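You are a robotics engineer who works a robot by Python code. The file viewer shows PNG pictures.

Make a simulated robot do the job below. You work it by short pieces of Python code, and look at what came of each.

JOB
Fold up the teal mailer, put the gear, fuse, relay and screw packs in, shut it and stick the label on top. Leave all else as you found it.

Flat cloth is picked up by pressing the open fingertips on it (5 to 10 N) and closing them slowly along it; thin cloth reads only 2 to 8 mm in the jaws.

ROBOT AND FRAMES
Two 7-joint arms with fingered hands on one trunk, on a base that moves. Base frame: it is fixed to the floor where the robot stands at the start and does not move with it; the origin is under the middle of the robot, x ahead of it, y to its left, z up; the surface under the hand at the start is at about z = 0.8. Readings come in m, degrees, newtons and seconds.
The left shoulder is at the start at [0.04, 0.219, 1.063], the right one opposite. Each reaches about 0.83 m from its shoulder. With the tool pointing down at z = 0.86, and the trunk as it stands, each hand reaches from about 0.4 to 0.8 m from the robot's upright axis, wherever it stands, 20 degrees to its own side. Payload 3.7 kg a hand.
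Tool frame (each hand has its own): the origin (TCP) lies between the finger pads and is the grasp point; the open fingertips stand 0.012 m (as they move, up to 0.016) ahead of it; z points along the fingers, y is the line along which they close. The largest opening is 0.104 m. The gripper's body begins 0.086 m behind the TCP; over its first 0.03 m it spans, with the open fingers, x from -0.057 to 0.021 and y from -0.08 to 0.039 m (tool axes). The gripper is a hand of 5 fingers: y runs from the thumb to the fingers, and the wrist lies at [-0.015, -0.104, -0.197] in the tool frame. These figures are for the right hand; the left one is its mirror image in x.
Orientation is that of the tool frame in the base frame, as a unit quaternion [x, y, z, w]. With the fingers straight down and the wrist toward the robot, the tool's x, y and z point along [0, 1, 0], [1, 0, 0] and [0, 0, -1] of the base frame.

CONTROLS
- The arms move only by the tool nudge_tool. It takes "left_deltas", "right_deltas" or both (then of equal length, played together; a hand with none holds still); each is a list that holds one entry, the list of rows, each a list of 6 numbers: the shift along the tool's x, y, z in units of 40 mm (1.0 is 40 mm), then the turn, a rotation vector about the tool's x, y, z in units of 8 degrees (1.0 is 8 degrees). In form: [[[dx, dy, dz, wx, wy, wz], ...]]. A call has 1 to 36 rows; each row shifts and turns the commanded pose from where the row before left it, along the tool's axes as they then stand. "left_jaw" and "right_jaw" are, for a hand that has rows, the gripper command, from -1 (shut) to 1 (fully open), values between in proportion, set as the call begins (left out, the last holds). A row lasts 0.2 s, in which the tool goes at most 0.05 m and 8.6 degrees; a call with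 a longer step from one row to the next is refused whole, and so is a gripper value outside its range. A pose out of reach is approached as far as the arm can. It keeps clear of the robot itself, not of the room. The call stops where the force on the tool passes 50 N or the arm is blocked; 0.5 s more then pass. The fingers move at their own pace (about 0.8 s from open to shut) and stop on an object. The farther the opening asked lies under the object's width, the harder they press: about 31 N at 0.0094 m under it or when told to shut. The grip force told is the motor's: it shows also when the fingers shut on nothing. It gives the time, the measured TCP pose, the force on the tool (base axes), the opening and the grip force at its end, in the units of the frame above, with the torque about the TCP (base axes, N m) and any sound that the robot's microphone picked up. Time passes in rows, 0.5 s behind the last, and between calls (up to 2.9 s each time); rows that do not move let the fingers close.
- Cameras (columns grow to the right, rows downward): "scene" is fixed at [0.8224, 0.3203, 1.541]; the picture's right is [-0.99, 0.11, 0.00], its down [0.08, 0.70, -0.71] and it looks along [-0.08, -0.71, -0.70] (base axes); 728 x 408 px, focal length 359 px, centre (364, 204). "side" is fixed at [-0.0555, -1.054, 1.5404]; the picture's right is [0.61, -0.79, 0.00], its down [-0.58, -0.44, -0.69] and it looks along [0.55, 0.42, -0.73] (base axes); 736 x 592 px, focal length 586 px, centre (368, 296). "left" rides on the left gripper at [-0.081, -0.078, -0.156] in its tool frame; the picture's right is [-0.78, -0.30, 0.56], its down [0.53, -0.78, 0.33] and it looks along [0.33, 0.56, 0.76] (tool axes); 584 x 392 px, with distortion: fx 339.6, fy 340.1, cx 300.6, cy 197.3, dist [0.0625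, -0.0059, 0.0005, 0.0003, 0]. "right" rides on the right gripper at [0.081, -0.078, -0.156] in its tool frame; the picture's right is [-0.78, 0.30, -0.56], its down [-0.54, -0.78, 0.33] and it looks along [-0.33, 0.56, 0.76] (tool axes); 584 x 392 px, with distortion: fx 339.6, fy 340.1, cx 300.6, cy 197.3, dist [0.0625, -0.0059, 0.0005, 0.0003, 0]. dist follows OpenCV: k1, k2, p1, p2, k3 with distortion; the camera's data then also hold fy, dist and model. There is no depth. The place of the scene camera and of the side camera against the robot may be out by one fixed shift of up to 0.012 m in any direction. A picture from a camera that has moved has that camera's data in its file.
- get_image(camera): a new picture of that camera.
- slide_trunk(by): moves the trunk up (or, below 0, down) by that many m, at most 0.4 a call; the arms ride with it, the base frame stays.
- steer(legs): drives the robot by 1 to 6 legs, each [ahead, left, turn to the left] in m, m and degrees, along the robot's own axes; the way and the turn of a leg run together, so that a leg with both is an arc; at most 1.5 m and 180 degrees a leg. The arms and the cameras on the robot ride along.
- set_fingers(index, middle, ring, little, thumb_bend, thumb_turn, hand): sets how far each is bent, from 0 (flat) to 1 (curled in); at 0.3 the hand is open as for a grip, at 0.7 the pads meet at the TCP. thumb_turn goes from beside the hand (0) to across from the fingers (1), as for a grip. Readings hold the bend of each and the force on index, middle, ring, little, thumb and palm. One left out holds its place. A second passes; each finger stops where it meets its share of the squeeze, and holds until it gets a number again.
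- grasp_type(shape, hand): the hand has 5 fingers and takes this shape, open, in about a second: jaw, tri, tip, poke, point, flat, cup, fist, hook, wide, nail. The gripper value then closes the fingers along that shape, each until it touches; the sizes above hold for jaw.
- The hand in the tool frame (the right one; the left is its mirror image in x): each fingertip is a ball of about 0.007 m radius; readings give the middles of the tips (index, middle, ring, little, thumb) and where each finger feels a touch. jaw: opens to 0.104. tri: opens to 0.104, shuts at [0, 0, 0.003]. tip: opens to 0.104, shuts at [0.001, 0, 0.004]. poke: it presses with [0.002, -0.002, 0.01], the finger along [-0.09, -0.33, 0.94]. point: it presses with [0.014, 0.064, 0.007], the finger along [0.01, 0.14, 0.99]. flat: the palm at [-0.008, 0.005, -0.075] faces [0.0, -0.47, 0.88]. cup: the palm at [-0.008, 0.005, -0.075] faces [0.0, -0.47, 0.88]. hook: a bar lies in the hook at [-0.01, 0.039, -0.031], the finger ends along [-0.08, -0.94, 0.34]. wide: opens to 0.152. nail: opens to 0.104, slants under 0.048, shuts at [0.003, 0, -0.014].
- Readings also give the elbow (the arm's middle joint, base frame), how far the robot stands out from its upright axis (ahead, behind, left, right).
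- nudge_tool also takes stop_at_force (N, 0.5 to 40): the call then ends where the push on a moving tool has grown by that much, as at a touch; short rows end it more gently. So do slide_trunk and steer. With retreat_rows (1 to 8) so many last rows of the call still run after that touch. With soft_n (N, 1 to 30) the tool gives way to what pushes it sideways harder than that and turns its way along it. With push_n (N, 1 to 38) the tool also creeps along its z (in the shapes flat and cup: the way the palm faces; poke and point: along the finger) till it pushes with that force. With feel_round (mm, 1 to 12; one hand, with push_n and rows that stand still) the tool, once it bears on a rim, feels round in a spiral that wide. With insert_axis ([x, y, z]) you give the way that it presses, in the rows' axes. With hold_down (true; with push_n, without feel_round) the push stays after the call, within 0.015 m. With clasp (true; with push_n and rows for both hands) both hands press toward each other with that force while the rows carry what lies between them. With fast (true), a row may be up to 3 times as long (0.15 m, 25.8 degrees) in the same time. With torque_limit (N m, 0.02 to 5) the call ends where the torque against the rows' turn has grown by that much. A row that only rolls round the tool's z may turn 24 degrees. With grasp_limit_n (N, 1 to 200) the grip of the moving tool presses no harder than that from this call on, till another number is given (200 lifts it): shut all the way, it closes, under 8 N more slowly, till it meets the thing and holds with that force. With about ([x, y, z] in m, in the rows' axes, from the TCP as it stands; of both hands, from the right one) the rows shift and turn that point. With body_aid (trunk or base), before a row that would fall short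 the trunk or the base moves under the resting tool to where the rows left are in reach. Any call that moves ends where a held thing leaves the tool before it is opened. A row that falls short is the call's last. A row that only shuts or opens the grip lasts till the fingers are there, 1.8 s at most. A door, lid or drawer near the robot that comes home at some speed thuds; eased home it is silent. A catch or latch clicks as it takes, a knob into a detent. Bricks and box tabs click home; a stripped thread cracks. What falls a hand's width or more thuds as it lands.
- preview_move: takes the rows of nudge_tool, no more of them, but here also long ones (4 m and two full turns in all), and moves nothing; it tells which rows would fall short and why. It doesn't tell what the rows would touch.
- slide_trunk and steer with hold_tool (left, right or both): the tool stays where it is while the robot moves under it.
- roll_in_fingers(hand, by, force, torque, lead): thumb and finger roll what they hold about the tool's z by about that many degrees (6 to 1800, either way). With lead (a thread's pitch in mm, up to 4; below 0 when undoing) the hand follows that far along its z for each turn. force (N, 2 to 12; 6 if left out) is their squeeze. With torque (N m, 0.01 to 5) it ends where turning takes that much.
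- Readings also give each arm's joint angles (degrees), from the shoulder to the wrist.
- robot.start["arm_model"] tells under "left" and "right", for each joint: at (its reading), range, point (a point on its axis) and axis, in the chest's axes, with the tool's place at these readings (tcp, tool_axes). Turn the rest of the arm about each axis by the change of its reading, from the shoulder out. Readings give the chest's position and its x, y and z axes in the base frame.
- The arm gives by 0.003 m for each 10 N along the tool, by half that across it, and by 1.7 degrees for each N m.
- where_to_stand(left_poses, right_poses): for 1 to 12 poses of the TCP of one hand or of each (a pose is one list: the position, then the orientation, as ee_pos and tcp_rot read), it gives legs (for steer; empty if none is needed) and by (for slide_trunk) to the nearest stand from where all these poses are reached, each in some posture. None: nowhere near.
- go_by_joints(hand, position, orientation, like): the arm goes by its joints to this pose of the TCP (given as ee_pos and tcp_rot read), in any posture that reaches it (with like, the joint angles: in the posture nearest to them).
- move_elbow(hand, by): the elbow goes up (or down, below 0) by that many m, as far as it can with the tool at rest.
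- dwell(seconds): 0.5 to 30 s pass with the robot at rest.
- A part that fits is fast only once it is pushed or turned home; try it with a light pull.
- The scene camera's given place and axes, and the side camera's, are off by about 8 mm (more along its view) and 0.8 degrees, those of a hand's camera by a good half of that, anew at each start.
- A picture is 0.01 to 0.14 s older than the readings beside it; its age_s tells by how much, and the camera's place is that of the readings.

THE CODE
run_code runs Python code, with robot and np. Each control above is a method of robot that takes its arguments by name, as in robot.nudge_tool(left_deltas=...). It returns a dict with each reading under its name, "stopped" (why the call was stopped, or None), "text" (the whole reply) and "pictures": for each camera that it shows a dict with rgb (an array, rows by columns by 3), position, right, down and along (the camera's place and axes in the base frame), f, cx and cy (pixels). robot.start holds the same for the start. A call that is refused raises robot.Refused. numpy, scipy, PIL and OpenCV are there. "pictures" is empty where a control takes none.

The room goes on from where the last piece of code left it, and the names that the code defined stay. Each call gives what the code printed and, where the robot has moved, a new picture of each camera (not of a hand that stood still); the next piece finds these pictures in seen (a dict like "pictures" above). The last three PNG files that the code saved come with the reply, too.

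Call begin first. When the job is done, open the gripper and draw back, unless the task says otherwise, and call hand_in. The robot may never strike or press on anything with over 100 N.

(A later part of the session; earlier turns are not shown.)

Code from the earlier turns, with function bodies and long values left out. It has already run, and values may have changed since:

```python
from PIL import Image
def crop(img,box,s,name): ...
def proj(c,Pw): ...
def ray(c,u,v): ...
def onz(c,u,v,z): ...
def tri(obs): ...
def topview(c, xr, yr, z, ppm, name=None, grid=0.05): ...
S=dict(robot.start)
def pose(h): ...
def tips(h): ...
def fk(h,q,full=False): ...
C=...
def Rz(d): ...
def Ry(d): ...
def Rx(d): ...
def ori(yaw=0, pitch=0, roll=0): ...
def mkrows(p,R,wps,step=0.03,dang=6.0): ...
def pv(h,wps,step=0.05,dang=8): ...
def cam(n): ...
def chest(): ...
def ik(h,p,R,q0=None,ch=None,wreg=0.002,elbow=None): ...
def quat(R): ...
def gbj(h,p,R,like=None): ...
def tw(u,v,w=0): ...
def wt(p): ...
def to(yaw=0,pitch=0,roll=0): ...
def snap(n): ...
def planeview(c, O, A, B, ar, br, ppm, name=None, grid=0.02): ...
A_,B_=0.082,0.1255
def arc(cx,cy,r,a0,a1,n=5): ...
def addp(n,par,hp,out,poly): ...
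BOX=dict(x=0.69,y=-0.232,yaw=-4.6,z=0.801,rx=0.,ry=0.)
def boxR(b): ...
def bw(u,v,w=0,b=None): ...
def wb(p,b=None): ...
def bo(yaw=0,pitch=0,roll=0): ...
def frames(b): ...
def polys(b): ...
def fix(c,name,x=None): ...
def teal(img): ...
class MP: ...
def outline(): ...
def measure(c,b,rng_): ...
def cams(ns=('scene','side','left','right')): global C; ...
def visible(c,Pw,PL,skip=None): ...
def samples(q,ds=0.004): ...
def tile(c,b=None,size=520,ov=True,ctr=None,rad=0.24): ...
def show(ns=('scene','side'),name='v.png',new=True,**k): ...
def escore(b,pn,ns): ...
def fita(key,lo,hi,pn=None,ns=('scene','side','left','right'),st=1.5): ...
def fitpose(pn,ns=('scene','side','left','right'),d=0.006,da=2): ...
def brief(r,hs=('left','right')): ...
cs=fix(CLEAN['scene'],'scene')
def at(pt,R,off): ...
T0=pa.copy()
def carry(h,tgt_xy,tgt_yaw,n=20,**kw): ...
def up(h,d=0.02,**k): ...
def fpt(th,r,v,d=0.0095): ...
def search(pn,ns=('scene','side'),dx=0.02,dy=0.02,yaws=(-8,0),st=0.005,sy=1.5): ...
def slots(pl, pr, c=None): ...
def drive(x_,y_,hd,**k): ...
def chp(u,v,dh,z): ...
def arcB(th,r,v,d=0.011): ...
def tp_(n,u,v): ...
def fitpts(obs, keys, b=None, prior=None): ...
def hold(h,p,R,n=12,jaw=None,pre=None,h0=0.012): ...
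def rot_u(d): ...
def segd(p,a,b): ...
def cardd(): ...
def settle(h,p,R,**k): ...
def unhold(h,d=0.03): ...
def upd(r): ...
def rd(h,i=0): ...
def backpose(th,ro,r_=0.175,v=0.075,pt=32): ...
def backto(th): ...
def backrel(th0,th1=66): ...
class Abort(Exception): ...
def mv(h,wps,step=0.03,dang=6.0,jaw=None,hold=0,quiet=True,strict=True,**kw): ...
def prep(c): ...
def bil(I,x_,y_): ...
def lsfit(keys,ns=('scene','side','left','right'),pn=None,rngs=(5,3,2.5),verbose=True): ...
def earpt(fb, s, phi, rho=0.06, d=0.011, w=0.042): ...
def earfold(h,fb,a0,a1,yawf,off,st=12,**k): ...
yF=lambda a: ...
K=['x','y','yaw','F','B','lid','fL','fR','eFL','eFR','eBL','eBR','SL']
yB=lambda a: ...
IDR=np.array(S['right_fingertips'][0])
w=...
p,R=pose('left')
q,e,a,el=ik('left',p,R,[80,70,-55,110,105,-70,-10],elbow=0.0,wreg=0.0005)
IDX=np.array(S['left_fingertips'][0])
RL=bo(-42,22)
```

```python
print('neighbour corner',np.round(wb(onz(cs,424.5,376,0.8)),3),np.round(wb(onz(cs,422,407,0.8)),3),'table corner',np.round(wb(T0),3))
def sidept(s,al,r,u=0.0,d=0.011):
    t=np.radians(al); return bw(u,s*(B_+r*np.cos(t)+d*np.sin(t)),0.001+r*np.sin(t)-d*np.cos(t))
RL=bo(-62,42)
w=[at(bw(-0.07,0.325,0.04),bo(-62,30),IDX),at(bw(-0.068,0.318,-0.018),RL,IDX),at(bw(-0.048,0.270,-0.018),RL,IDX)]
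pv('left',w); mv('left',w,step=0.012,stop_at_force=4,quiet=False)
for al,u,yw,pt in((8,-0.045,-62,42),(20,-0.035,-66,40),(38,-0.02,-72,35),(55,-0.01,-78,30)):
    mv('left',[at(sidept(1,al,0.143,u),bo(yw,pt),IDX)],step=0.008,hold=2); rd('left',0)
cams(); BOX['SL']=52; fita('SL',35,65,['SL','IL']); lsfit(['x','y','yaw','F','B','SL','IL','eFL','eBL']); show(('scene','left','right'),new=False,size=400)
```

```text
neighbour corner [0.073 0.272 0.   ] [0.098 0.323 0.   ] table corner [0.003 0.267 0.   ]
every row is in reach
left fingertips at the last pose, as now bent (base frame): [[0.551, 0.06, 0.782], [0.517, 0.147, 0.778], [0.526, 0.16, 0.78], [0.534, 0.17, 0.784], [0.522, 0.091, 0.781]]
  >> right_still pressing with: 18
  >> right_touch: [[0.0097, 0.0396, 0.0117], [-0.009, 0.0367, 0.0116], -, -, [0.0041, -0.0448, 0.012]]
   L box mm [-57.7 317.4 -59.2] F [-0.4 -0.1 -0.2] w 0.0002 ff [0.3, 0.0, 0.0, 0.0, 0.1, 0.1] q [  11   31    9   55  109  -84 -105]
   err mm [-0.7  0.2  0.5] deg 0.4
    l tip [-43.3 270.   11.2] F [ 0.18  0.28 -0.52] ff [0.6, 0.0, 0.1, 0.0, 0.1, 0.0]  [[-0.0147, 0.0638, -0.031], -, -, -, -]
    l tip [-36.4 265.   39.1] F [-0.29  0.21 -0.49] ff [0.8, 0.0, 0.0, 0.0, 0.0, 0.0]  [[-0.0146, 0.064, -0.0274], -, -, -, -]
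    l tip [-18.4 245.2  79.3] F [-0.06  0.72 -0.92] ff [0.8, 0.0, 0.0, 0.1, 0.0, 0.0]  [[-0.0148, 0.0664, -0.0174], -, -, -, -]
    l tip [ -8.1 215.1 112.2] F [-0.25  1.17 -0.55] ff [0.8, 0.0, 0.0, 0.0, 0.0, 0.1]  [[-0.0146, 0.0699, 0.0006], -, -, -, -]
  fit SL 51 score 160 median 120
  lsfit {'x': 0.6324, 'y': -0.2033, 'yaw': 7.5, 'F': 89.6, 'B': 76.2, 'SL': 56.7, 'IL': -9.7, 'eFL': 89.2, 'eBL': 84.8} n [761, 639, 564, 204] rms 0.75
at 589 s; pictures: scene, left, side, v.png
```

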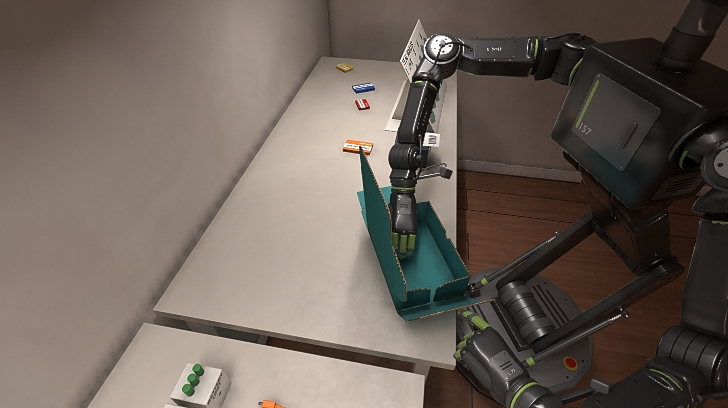

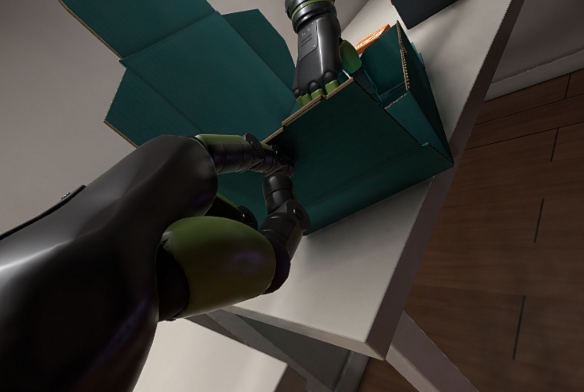

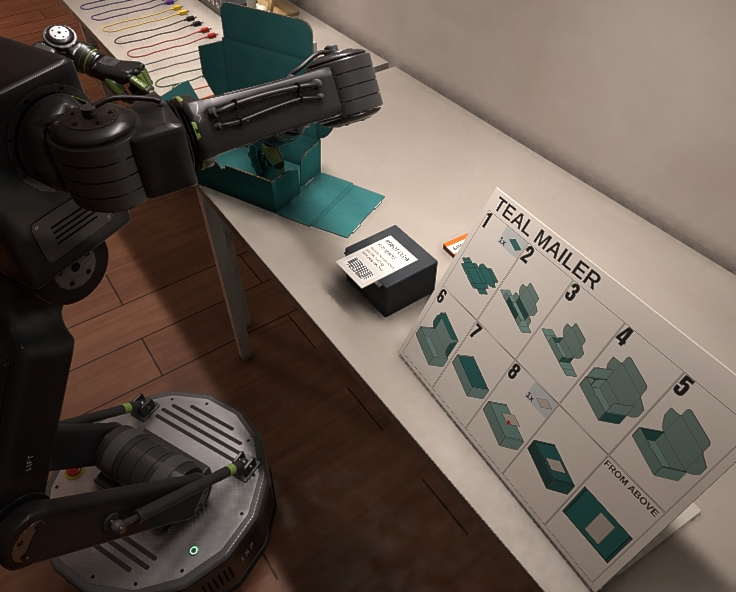

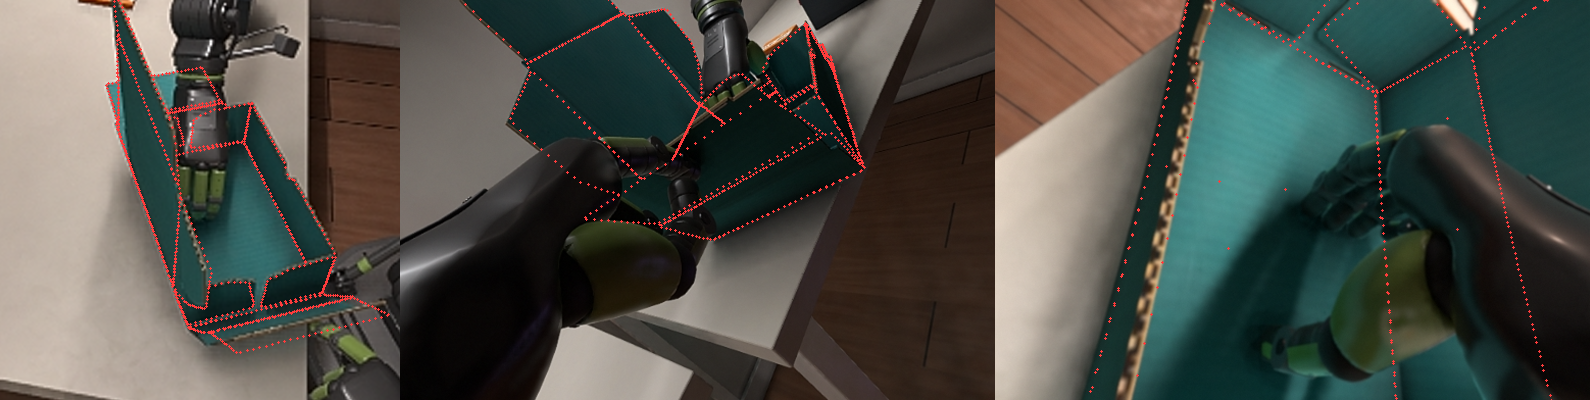

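```python
def rollpt(s,be,rho=0.056,u=0.0,d=0.014):
    t=np.radians(be); return bw(u,s*(0.1225-rho*np.sin(t)+d*np.cos(t)),0.081+rho*np.cos(t)+d*np.sin(t))
for al,u,yw,pt in((72,-0.01,-80,26),(86,-0.01,-80,22)):
    mv('left',[at(sidept(1,al,0.14,u),bo(yw,pt),IDX)],step=0.008,hold=2); rd('left',0)
for be in(10,28,45):
    mv('left',[at(rollpt(1,be,u=-0.01),bo(-80,20),IDX)],step=0.006,hold=2); rd('left',0)
cams(); BOX.update(SL=90,spL=22,IL=22); lsfit(['F','B','SL','spL','IL','eFL','eBL'],rngs=(8,5,3)); show(('scene','left','right'),new=False,size=400)
Image.fromarray(np.hstack([tile(C['scene'],size=500,ctr=bw(0.0,0.11,0.07),rad=0.13,ov=False),tile(C['left'],size=500,ov=False)])).save('w.png')
```

```text
l tip [ -8.6 179.8 130.7] F [ 0.43  0.89 -0.37] ff [0.9, 0.0, 0.1, 0.0, 0.1, 0.1]  [[-0.019, 0.0685, 0.005], -, -, -, -]
    l tip [ -8.7 145.8 138.5] F [-0.28  0.94  0.08] ff [0.8, 0.0, 0.0, 0.0, 0.0, 0.0]  [[-0.0175, 0.0679, 0.0046], -, -, -, -]
    l tip [-10.4 123.7 139. ] F [-0.61  0.29  0.1 ] ff [0.8, 0.0, 0.0, 0.0, 0.0, 0.0]  [[-0.0184, 0.0688, 0.0052], -, -, -, -]
    l tip [ -9.2 108.9 136.2] F [0.26 1.79 0.22] ff [2.0, 0.1, 0.1, 0.0, 0.0, 0.1]  [[-0.0194, 0.0669, 0.0058], -, -, -, -]
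    l tip [ -9.8  91.9 129.9] F [0.22 1.93 0.67] ff [2.3, 0.0, 0.0, 0.2, 0.0, 0.0]  [[-0.019, 0.069, 0.0048], -, -, -, -]
  lsfit {'F': 89.8, 'B': 76.1, 'SL': 88.5, 'spL': 24.3, 'IL': 20.4, 'eFL': 84.7, 'eBL': 76.4} n [532, 622, 598, 240] rms 0.86
at 597 s; pictures: scene, left, side, v.png, w.png
```

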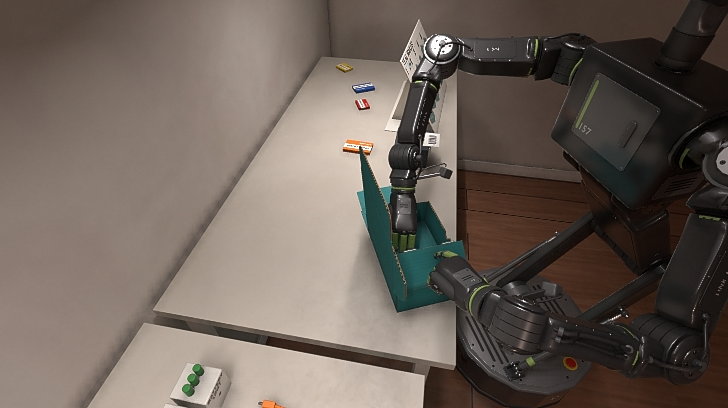

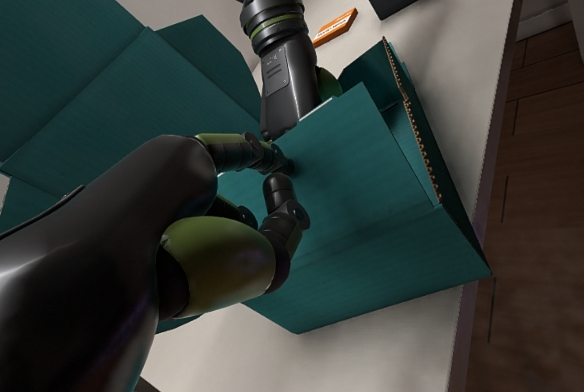

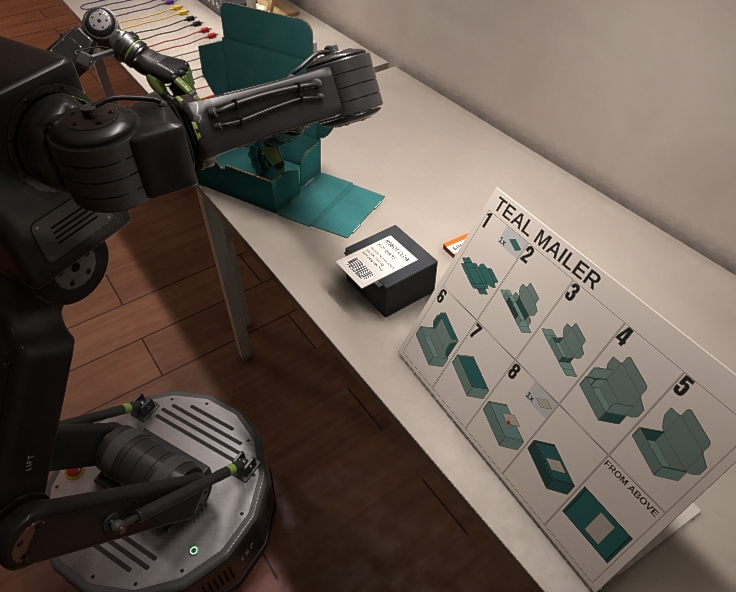

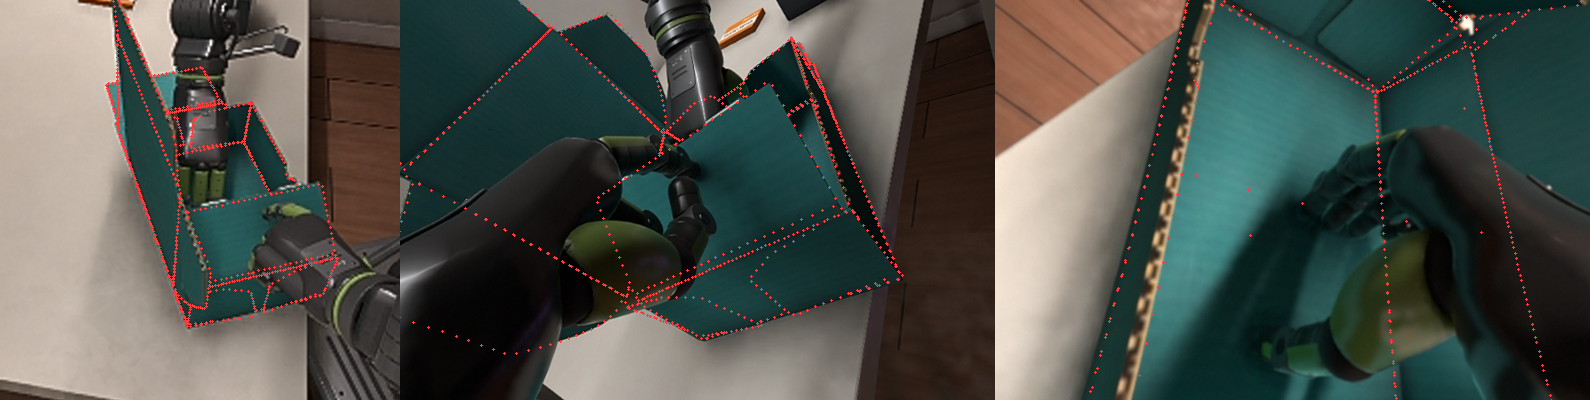

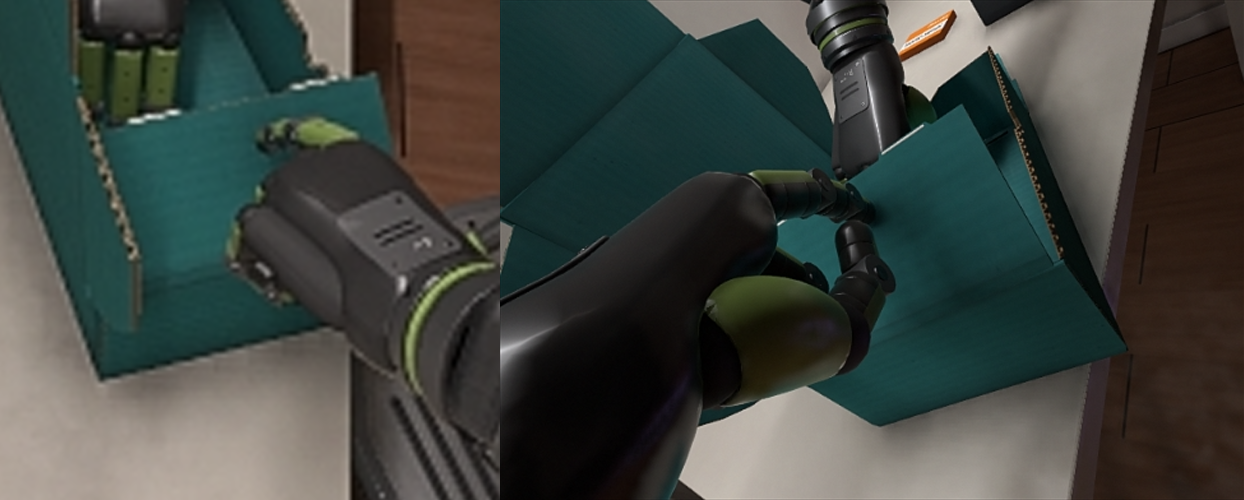

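```python
for be,pt in((62,16),(78,10),(92,4),(105,-2)):
    mv('left',[at(rollpt(1,be,u=-0.01),bo(-80,pt),IDX)],step=0.006,hold=2); rd('left',0)
cams(); BOX.update(SL=86,spL=52,IL=52,eFL=89,eBL=89); lsfit(['F','B','lid','SL','spL','IL'],rngs=(8,5,3)); show(('scene','left','right'),new=False,size=400)
```

```text
l tip [ -9.6  78.2 120.1] F [0.49 1.46 1.23] ff [1.6, 0.0, 0.0, 0.0, 0.1, 0.0]  [[-0.018, 0.0693, 0.0053], -, -, -, -]
    l tip [ -8.9  70.4 108.7] F [-0.07  0.26  1.58] ff [1.6, 0.1, 0.0, 0.0, 0.0, 0.0]  [[-0.0182, 0.0676, 0.0046], -, -, -, -]
    l tip [-10.   67.3  90.8] F [0.11 0.21 1.89] ff [1.7, 0.0, 0.0, 0.0, 0.1, 0.0]  [[-0.0133, 0.0623, 0.0063], -, -, -, -]
    l tip [-8.8 63.6 79.8] F [-0.29  0.89  1.69] ff [1.9, 0.1, 0.1, 0.0, 0.0, 0.0]  [[-0.0141, 0.0609, 0.0062], -, -, -, -]
  lsfit {'F': 89.8, 'B': 76.1, 'lid': 13.7, 'SL': 88.8, 'spL': 44.5, 'IL': 54.2} n [589, 607, 379, 264] rms 0.86
at 601 s; pictures: scene, left, side, v.png
```

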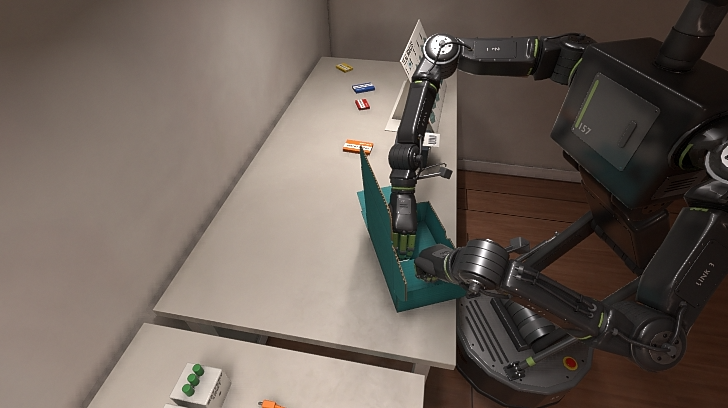

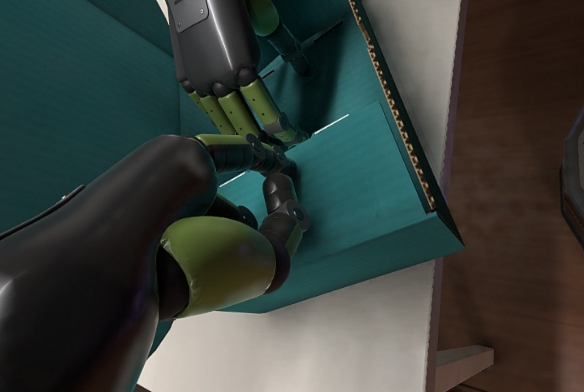

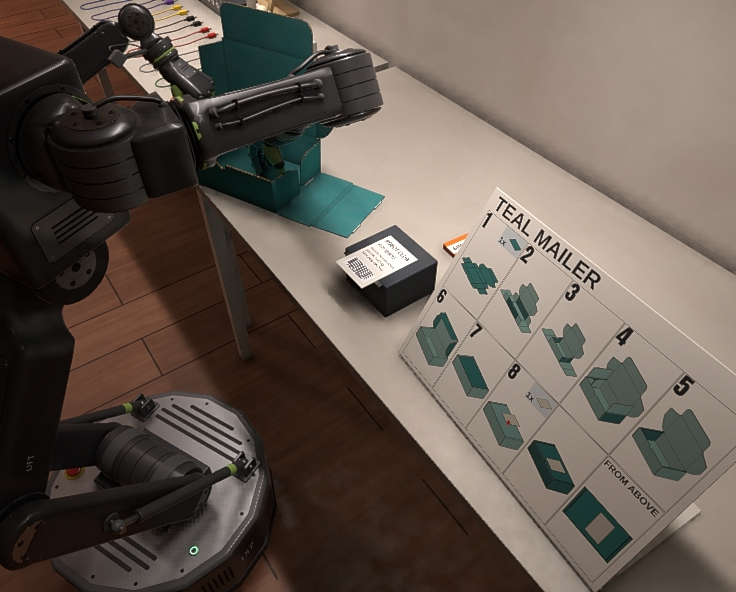

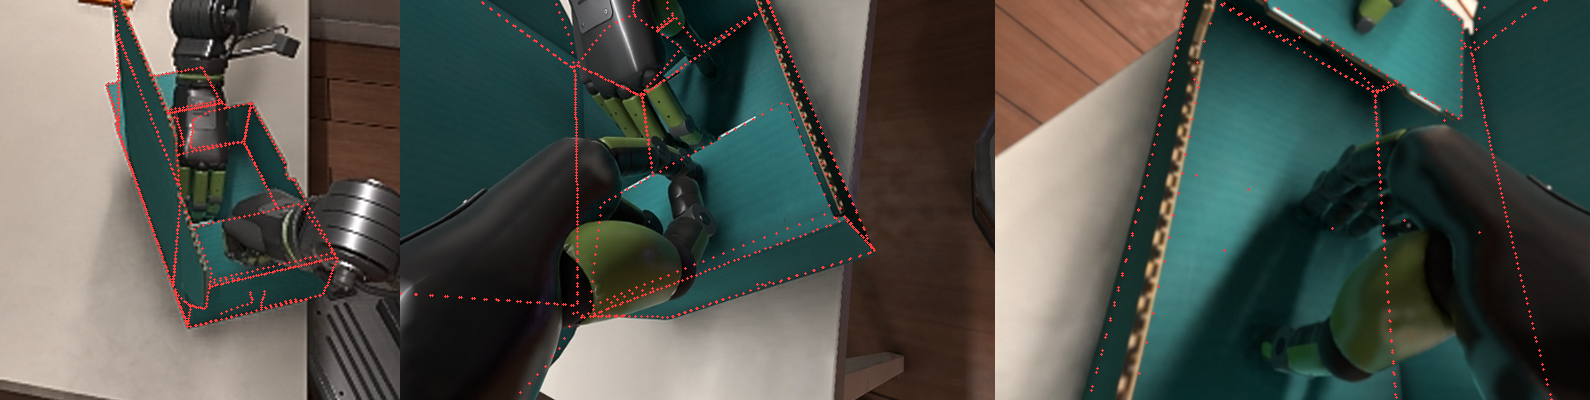

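```python
for be,pt in((118,-8),(130,-12)):
    mv('left',[at(rollpt(1,be,u=-0.01),bo(-80,pt),IDX)],step=0.005,hold=2); rd('left',0)
    cams(); BOX.update(spL=be/2-2,IL=be/2-2); lsfit(['F','B','lid','SL','spL','IL'],rngs=(8,5,3))
show(('scene','left','right'),new=False,size=400)
```

```text
l tip [-9.4 67.5 67.5] F [0.91 0.23 1.86] ff [2.0, 0.0, 0.1, 0.0, 0.1, 0.0]  [[-0.013, 0.0608, 0.0058], -, -, -, -]
  lsfit {'F': 89.8, 'B': 76.0, 'lid': 14.3, 'SL': 88.5, 'spL': 58.5, 'IL': 53.0} n [607, 612, 336, 198] rms 0.92
    l tip [-10.7  68.6  54.9] F [ 0.97 -0.07  2.14] ff [1.7, 0.0, 0.0, 0.0, 0.1, 0.0]  [[-0.0126, 0.0614, 0.0051], -, -, -, -]
  lsfit {'F': 89.7, 'B': 75.9, 'lid': 14.8, 'SL': 88.8, 'spL': 82.2, 'IL': 39.4} n [630, 614, 282, 182] rms 0.91
at 603 s; pictures: scene, left, side, v.png
```

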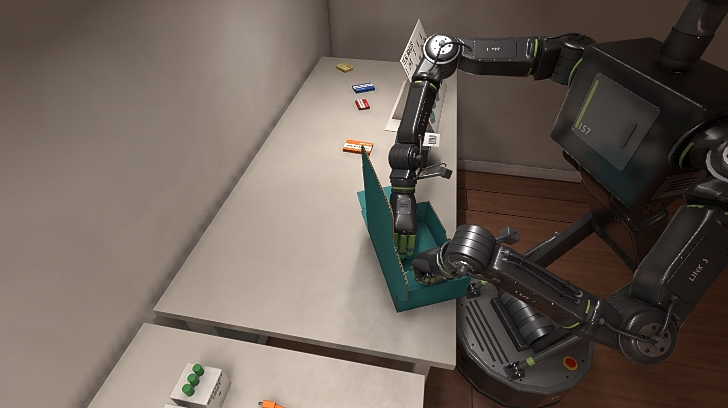

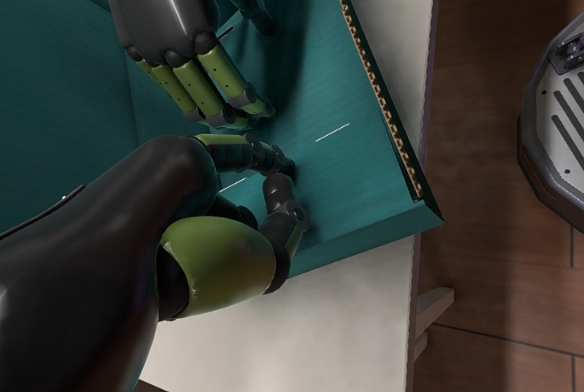

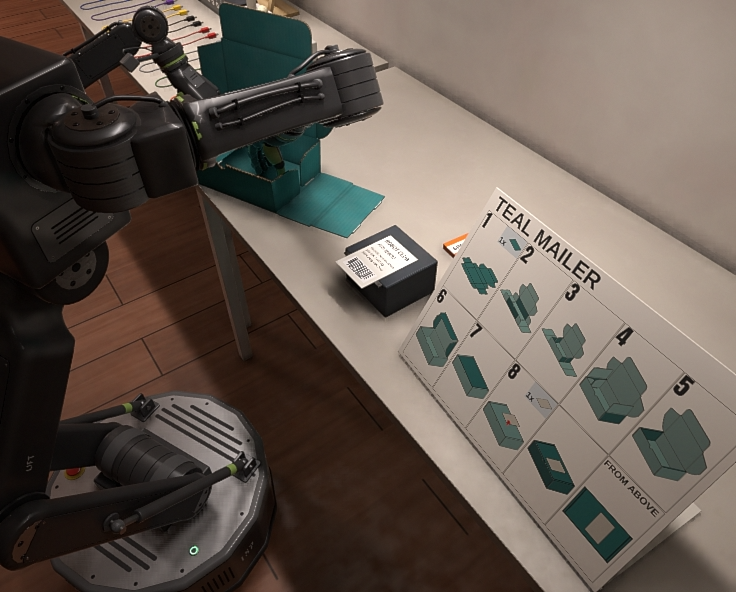

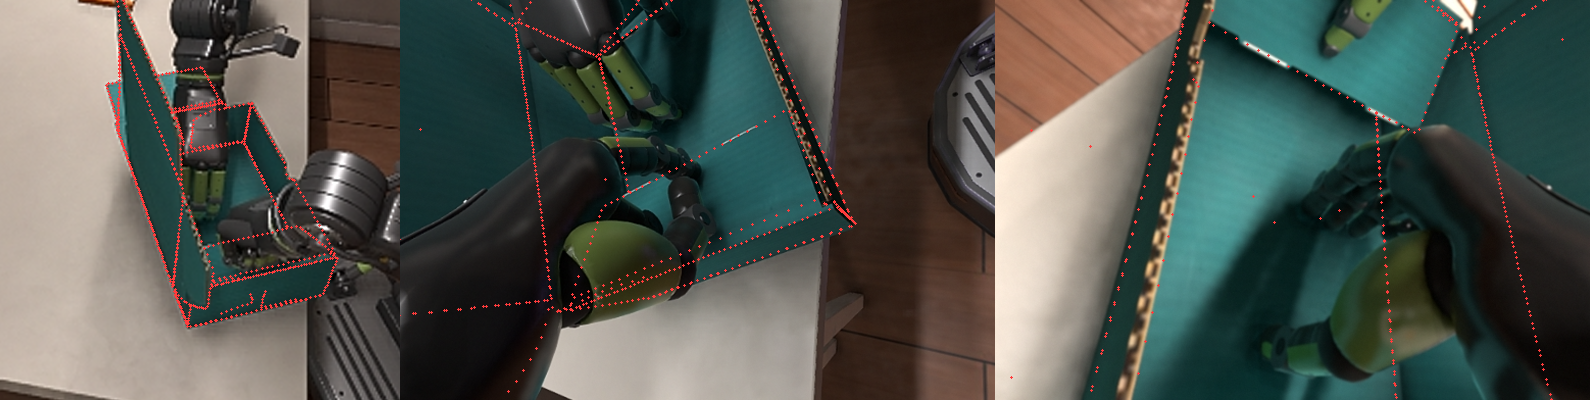

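```python
mv('left',[at(rollpt(1,be,u=-0.01),bo(-80,pt),IDX) for be,pt in((110,-4),(90,4),(70,12),(50,18),(30,20))]+[at(bw(-0.01,0.16,0.16),bo(-80,20),IDX),at(bw(-0.02,0.21,0.16),bo(-75,15),IDX)],step=0.008,hold=2); rd('left',0)
cams(); BOX.update(SL=60,spL=40,IL=40); fita('SL',45,90,['SL'],st=2); fita('IL',0,70,['IL'],st=2); lsfit(['F','B','lid','SL','spL','IL','eFL','eBL'],rngs=(5,3)); show(('scene','left','right'),new=False,size=400)
```

```text
l tip [-19.  210.2 158.5] F [ 0.08 -0.15  0.04] ff [0.0, 0.0, 0.1, 0.0, 0.0, 0.0] 
  fit SL 66.33 score 164 median 92
  fit IL 32 score 105 median 59
  lsfit {'F': 89.6, 'B': 76.5, 'lid': 14.1, 'SL': 67.1, 'spL': -0.9, 'IL': 68.7, 'eFL': 85.2, 'eBL': 89.7} n [668, 644, 631, 217] rms 0.91
at 609 s; pictures: scene, left, side, v.png
```

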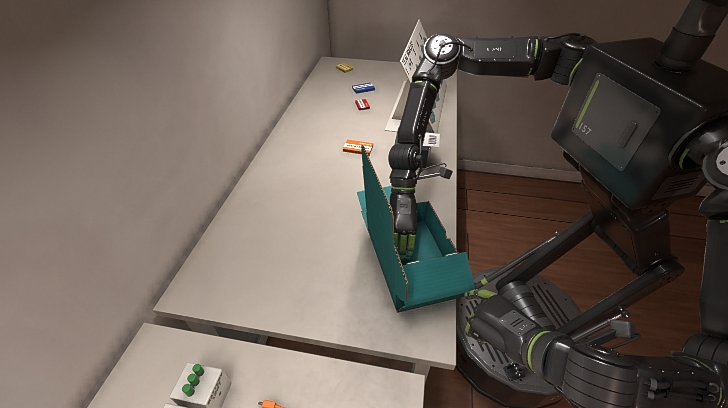

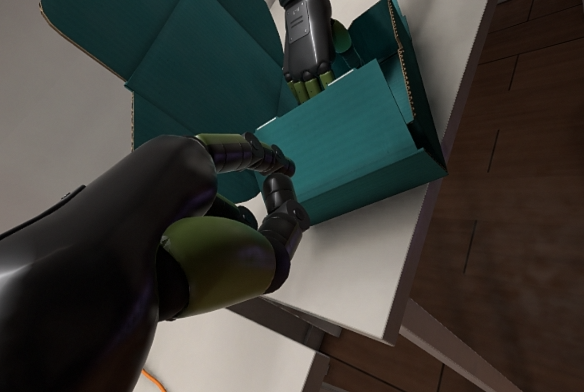

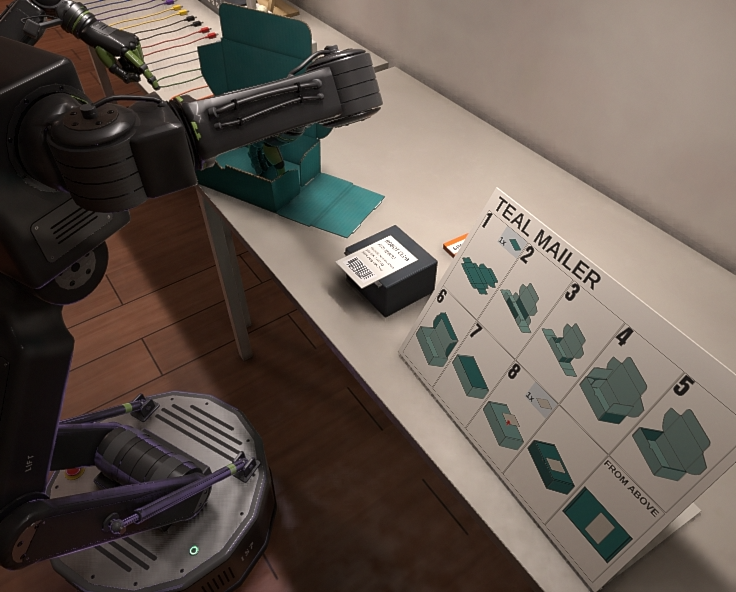

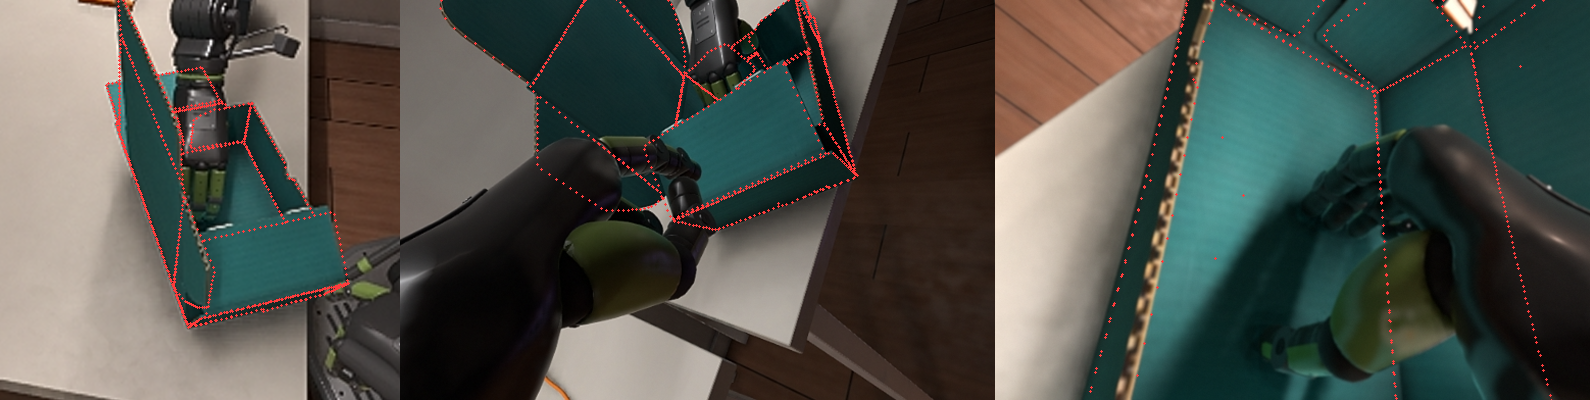

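```python
def span(h,s,T,Fg,u=-0.012,yaw=90):
    # T,Fg: (v,w) of thumb tip and finger tips on side s
    T=np.array(T);Fg=np.array(Fg); d=np.linalg.norm(Fg-T); pt=np.degrees(np.arctan2(Fg[1]-T[1],T[0]-Fg[0])); m=(T+Fg)/2
    R=bo(-s*yaw,pt); return (bw(u,s*m[0],m[1])-R[:,2]*0.003,R),float(np.clip((d-0.014)/0.052-1,-1,1))
def rp2(be,rho=0.056,d=0.014):
    t=np.radians(be); return (0.1225-rho*np.sin(t)+d*np.cos(t),0.081+rho*np.cos(t)+d*np.sin(t))
def st2(h):
    t=wb(tips(h))*1000; print('   idx',np.round(t[0]),'mid',np.round(t[1]),'thumb',np.round(t[4]),'ff',S[h+'_finger forces'],'F',np.round(np.array(S.get(h+'_mean force',S[h+'_wrist_force']))@Rz(BOX['yaw']),1))
mv('left',[at(bw(-0.02,0.22,0.21),bo(-80,25),IDX)])
upd(robot.grasp_type(shape='jaw',hand='left'))
wA,_=span('left',1,(0.21,0.08),(0.142,0.177)); wB,_=span('left',1,(0.17,0.05),(0.102,0.147)); wC,_=span('left',1,(0.139,0.05),(0.071,0.147))
pv('left',[wA,wB,wC]); mv('left',[wA,wB],jaw=1,step=0.015); st2('left')
mv('left',[wC],step=0.005,hold=2); st2('left')
for be,ht in((75,0.05),(90,0.05),(105,0.05),(120,0.05),(135,0.048),(150,0.045)):
    w_,j=span('left',1,(0.138,ht),rp2(be)); mv('left',[w_],jaw=j,step=0.006,dang=3,hold=2); print(be,end=''); st2('left')
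cams(); BOX.update(SL=89,spL=75,IL=72); lsfit(['F','B','lid','SL','IL'],rngs=(8,5,3)); show(('scene','left','right'),new=False,size=400)
```

```text
every row is in reach
left fingertips at the last pose, as now bent (base frame): [[0.604, -0.135, 0.947], [0.62, -0.131, 0.942], [0.637, -0.126, 0.942], [0.649, -0.108, 0.949], [0.6, -0.067, 0.851]]
   idx [-19. 102. 146.] mid [ -2. 101. 145.] thumb [-14. 171.  49.] ff [0.0, 0.0, 0.0, 0.0, 0.1, 0.1] F [-0.3 -0.7  0.3]
   idx [-18.  71. 148.] mid [ -1.  71. 148.] thumb [-11. 141.  52.] ff [0.0, 0.0, 0.1, 0.0, 1.1, 0.0] F [-0.2  1.1 -0. ]
75   idx [-16.  76. 106.] mid [  0.  75. 108.] thumb [-11. 139.  50.] ff [0.3, 0.1, 0.0, 0.0, 1.1, 0.0] F [-0.3  0.7  0.1]
90   idx [-20.  69.  92.] mid [-3. 69. 92.] thumb [-13. 136.  51.] ff [0.6, 0.0, 0.1, 0.0, 0.8, 0.0] F [0.7 1.7 0.6]
105   idx [-18.  67.  77.] mid [-1. 67. 78.] thumb [-12. 138.  50.] ff [1.2, 0.0, 0.0, 0.1, 0.0, 0.0] F [-0.5  0.   1.6]
120   idx [-17.  66.  65.] mid [ 0. 67. 64.] thumb [-12. 141.  50.] ff [0.3, 1.1, 0.0, 0.1, 0.1, 0.0] F [-0.2 -0.2  1.2]
135   idx [-19.  74.  50.] mid [-2. 74. 50.] thumb [-13. 134.  49.] ff [0.8, 0.9, 0.5, 0.0, 1.3, 0.1] F [0.9 0.1 2.5]
150   idx [-17.  84.  39.] mid [ 1. 83. 39.] thumb [-11. 135.  45.] ff [0.9, 1.0, 0.0, 0.0, 0.2, 0.1] F [-0.8  0.2  3. ]
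  lsfit {'F': 89.8, 'B': 76.0, 'lid': 16.0, 'SL': 88.9, 'IL': 71.8} n [528, 626, 362, 178] rms 0.85
at 625 s; pictures: scene, left, side, v.png
```

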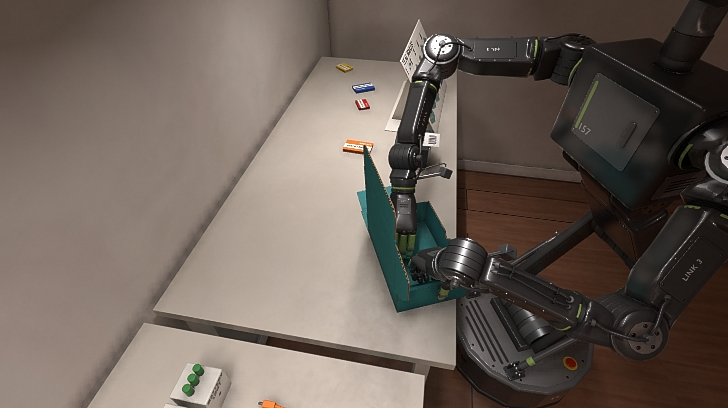

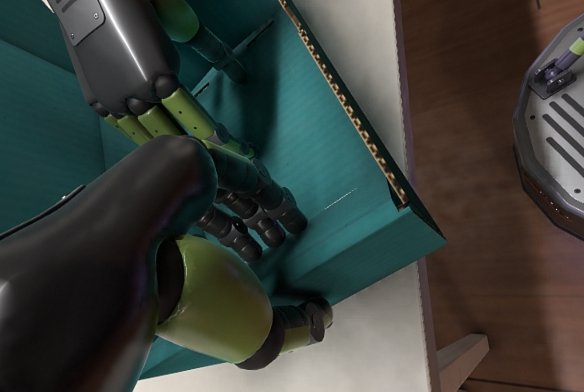

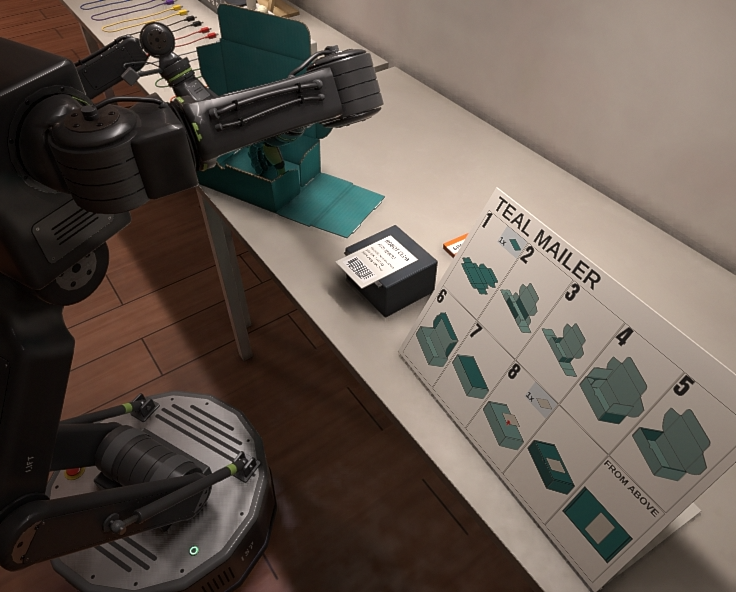

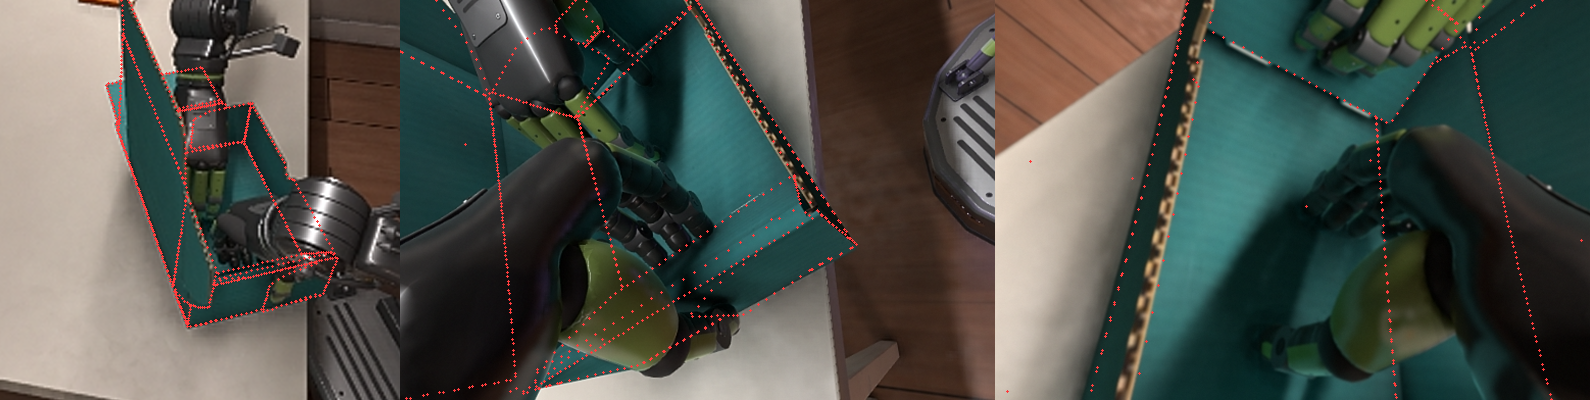

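```python
for be,ht,rho in((160,0.042,0.054),(169,0.038,0.052),(176,0.035,0.05)):
    w_,j=span('left',1,(0.137,ht),rp2(be,rho)); mv('left',[w_],jaw=j,step=0.004,dang=2,hold=3); print(be,round(j,2),end=''); st2('left')
w_,j=span('left',1,(0.136,0.032),(0.109,0.032)); r=mv('left',[w_],jaw=-0.9,step=0.003,hold=5); st2('left'); print(r['left_width'],r['left_finger_force'])
print([l for l in r['text'].split('\n') if l.split(':')[0] not in robot.start])
cams(); BOX.update(SL=90,spL=90,IL=90); show(('left','right'),new=False,size=500,ov=False)
```

```text
160 -0.37   idx [-18.  93.  34.] mid [-1. 93. 33.] thumb [-11. 135.  40.] ff [1.4, 0.5, 0.1, 0.0, 2.5, 0.0] F [1.5 0.1 1.7]
169 -0.53   idx [-19.  97.  33.] mid [-2. 95. 32.] thumb [-13. 135.  40.] ff [2.7, 1.5, 0.4, 0.0, 3.0, 0.0] F [ 0.3 -0.6  1.9]
176 -0.65   idx [-20. 100.  33.] mid [ -2. 100.  33.] thumb [-13. 134.  38.] ff [8.9, 5.0, 1.9, 0.0, 11.7, 0.1] F [-1.7 -3.3  5.6]
   idx [-17. 112.  32.] mid [ -1. 111.  33.] thumb [-13. 131.  36.] ff [11.8, 5.8, 1.6, 1.5, 21.0, 0.1] F [-0.7  0.1  5.7]
0.0137 27.8
['left_mean force: [-0.66, 0.0, 5.72]', 'left_touch: [[-0.0056, 0.0073, 0.0022], [0.0106, 0.0072, 0.0019], [0.0283, 0.0064, -0.0019], [0.0428, 0.007, -0.0121], [0.0, -0.0025, 0.0001]]', 'right_mean force: [-0.53, 0.02, 18.22]', 'right_still pressing with: 18', 'right_touch: [[0.0111, 0.0404, 0.0123], [-0.0091, 0.0365, 0.0125], -, -, [0.0037, -0.0453, 0.0127]]', "left joints allow a turn about the tool's z of: [130.0, -150.0]"]
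at 631 s; pictures: scene, left, side, v.png
```

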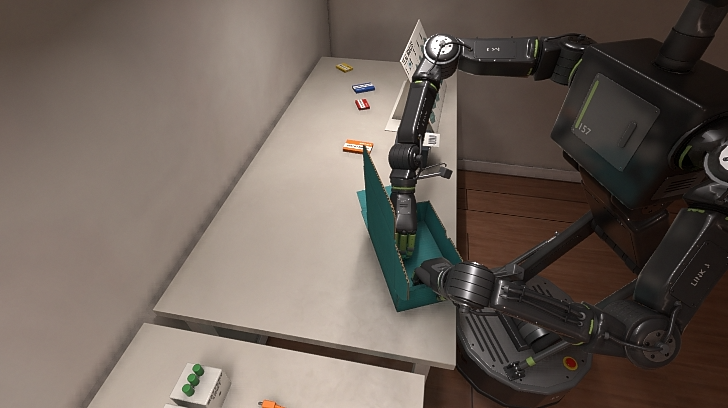

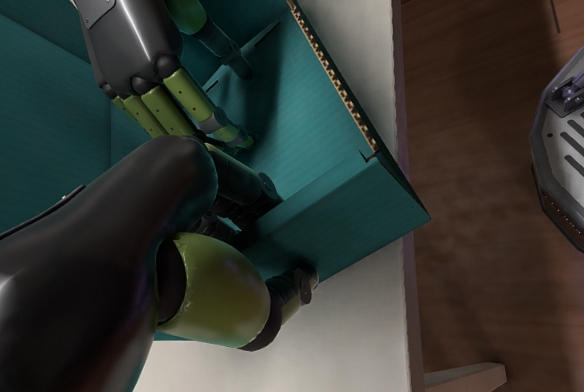

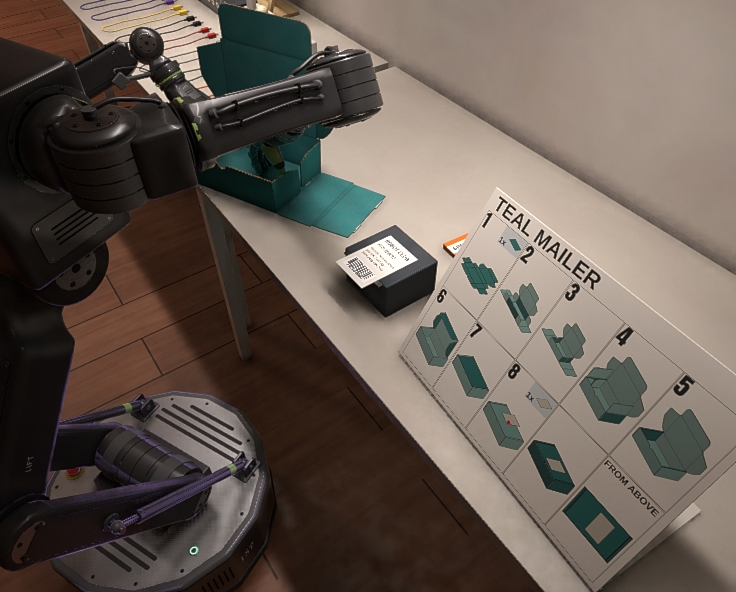

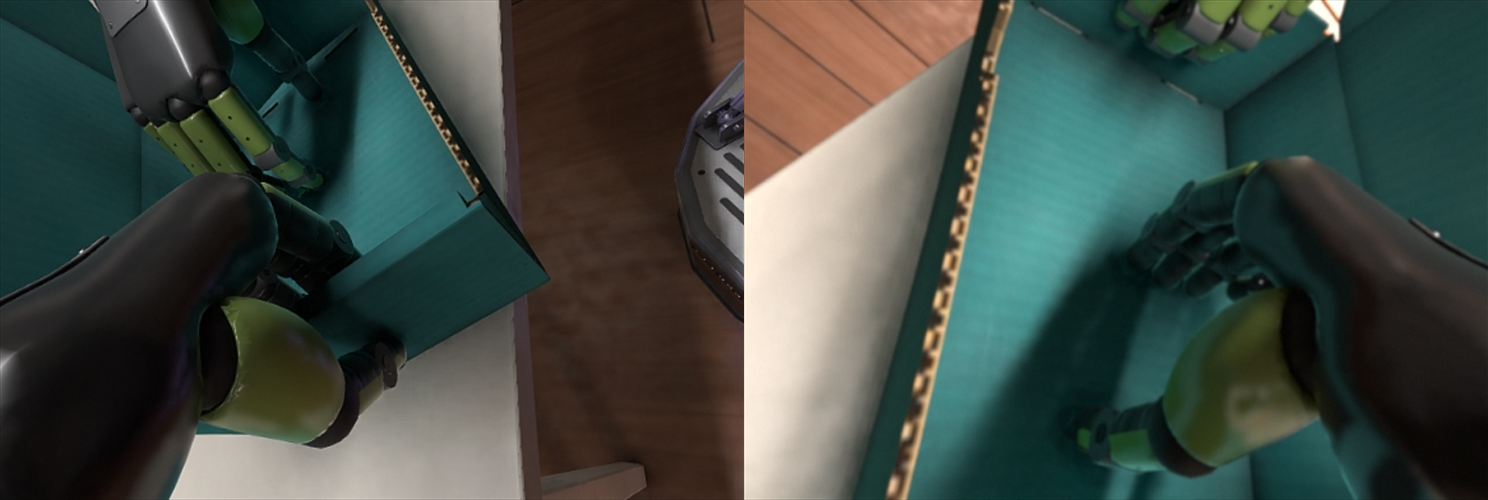

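```python
def extra(r): return [l for l in r['text'].split('\n') if l.split(':')[0] not in robot.start and not any(k in l for k in('_touch','mean force','joints allow','still pressing'))]
r=mv('left',[],jaw=-1,hold=6); st2('left'); print(r['left_width'],r['left_finger_force'],extra(r),[k for k in r if k not in robot.start])
c0=cam('right')
r=mv('left',[],jaw=-0.45,hold=6); st2('left'); print(r['left_width'],extra(r))
c1=cam('right')
im=np.hstack([c0['rgb'][0:130,190:500],c1['rgb'][0:130,190:500]]); crop(im,(0,0,620,130),2.5,'v.png')
```

```text
idx [-14. 113.  33.] mid [ -2. 113.  33.] thumb [-13. 132.  35.] ff [16.9, 8.5, 1.8, 1.0, 26.6, 0.1] F [-3.3 -0.1  7.1]
0.0104 31.2 [] ['left_mean force', 'left_touch', 'right_mean force', 'right_still pressing with', 'right_touch', "left joints allow a turn about the tool's z of"]
  >> heard: click, click
   idx [-21. 103.  31.] mid [ -4. 103.  31.] thumb [-14. 146.  32.] ff [0.0, 0.0, 0.1, 0.1, 0.0, 0.0] F [ 0.6 -0.6  0. ]
0.0286 ['heard: click, click']
at 636 s; pictures: scene, left, side, v.png
```

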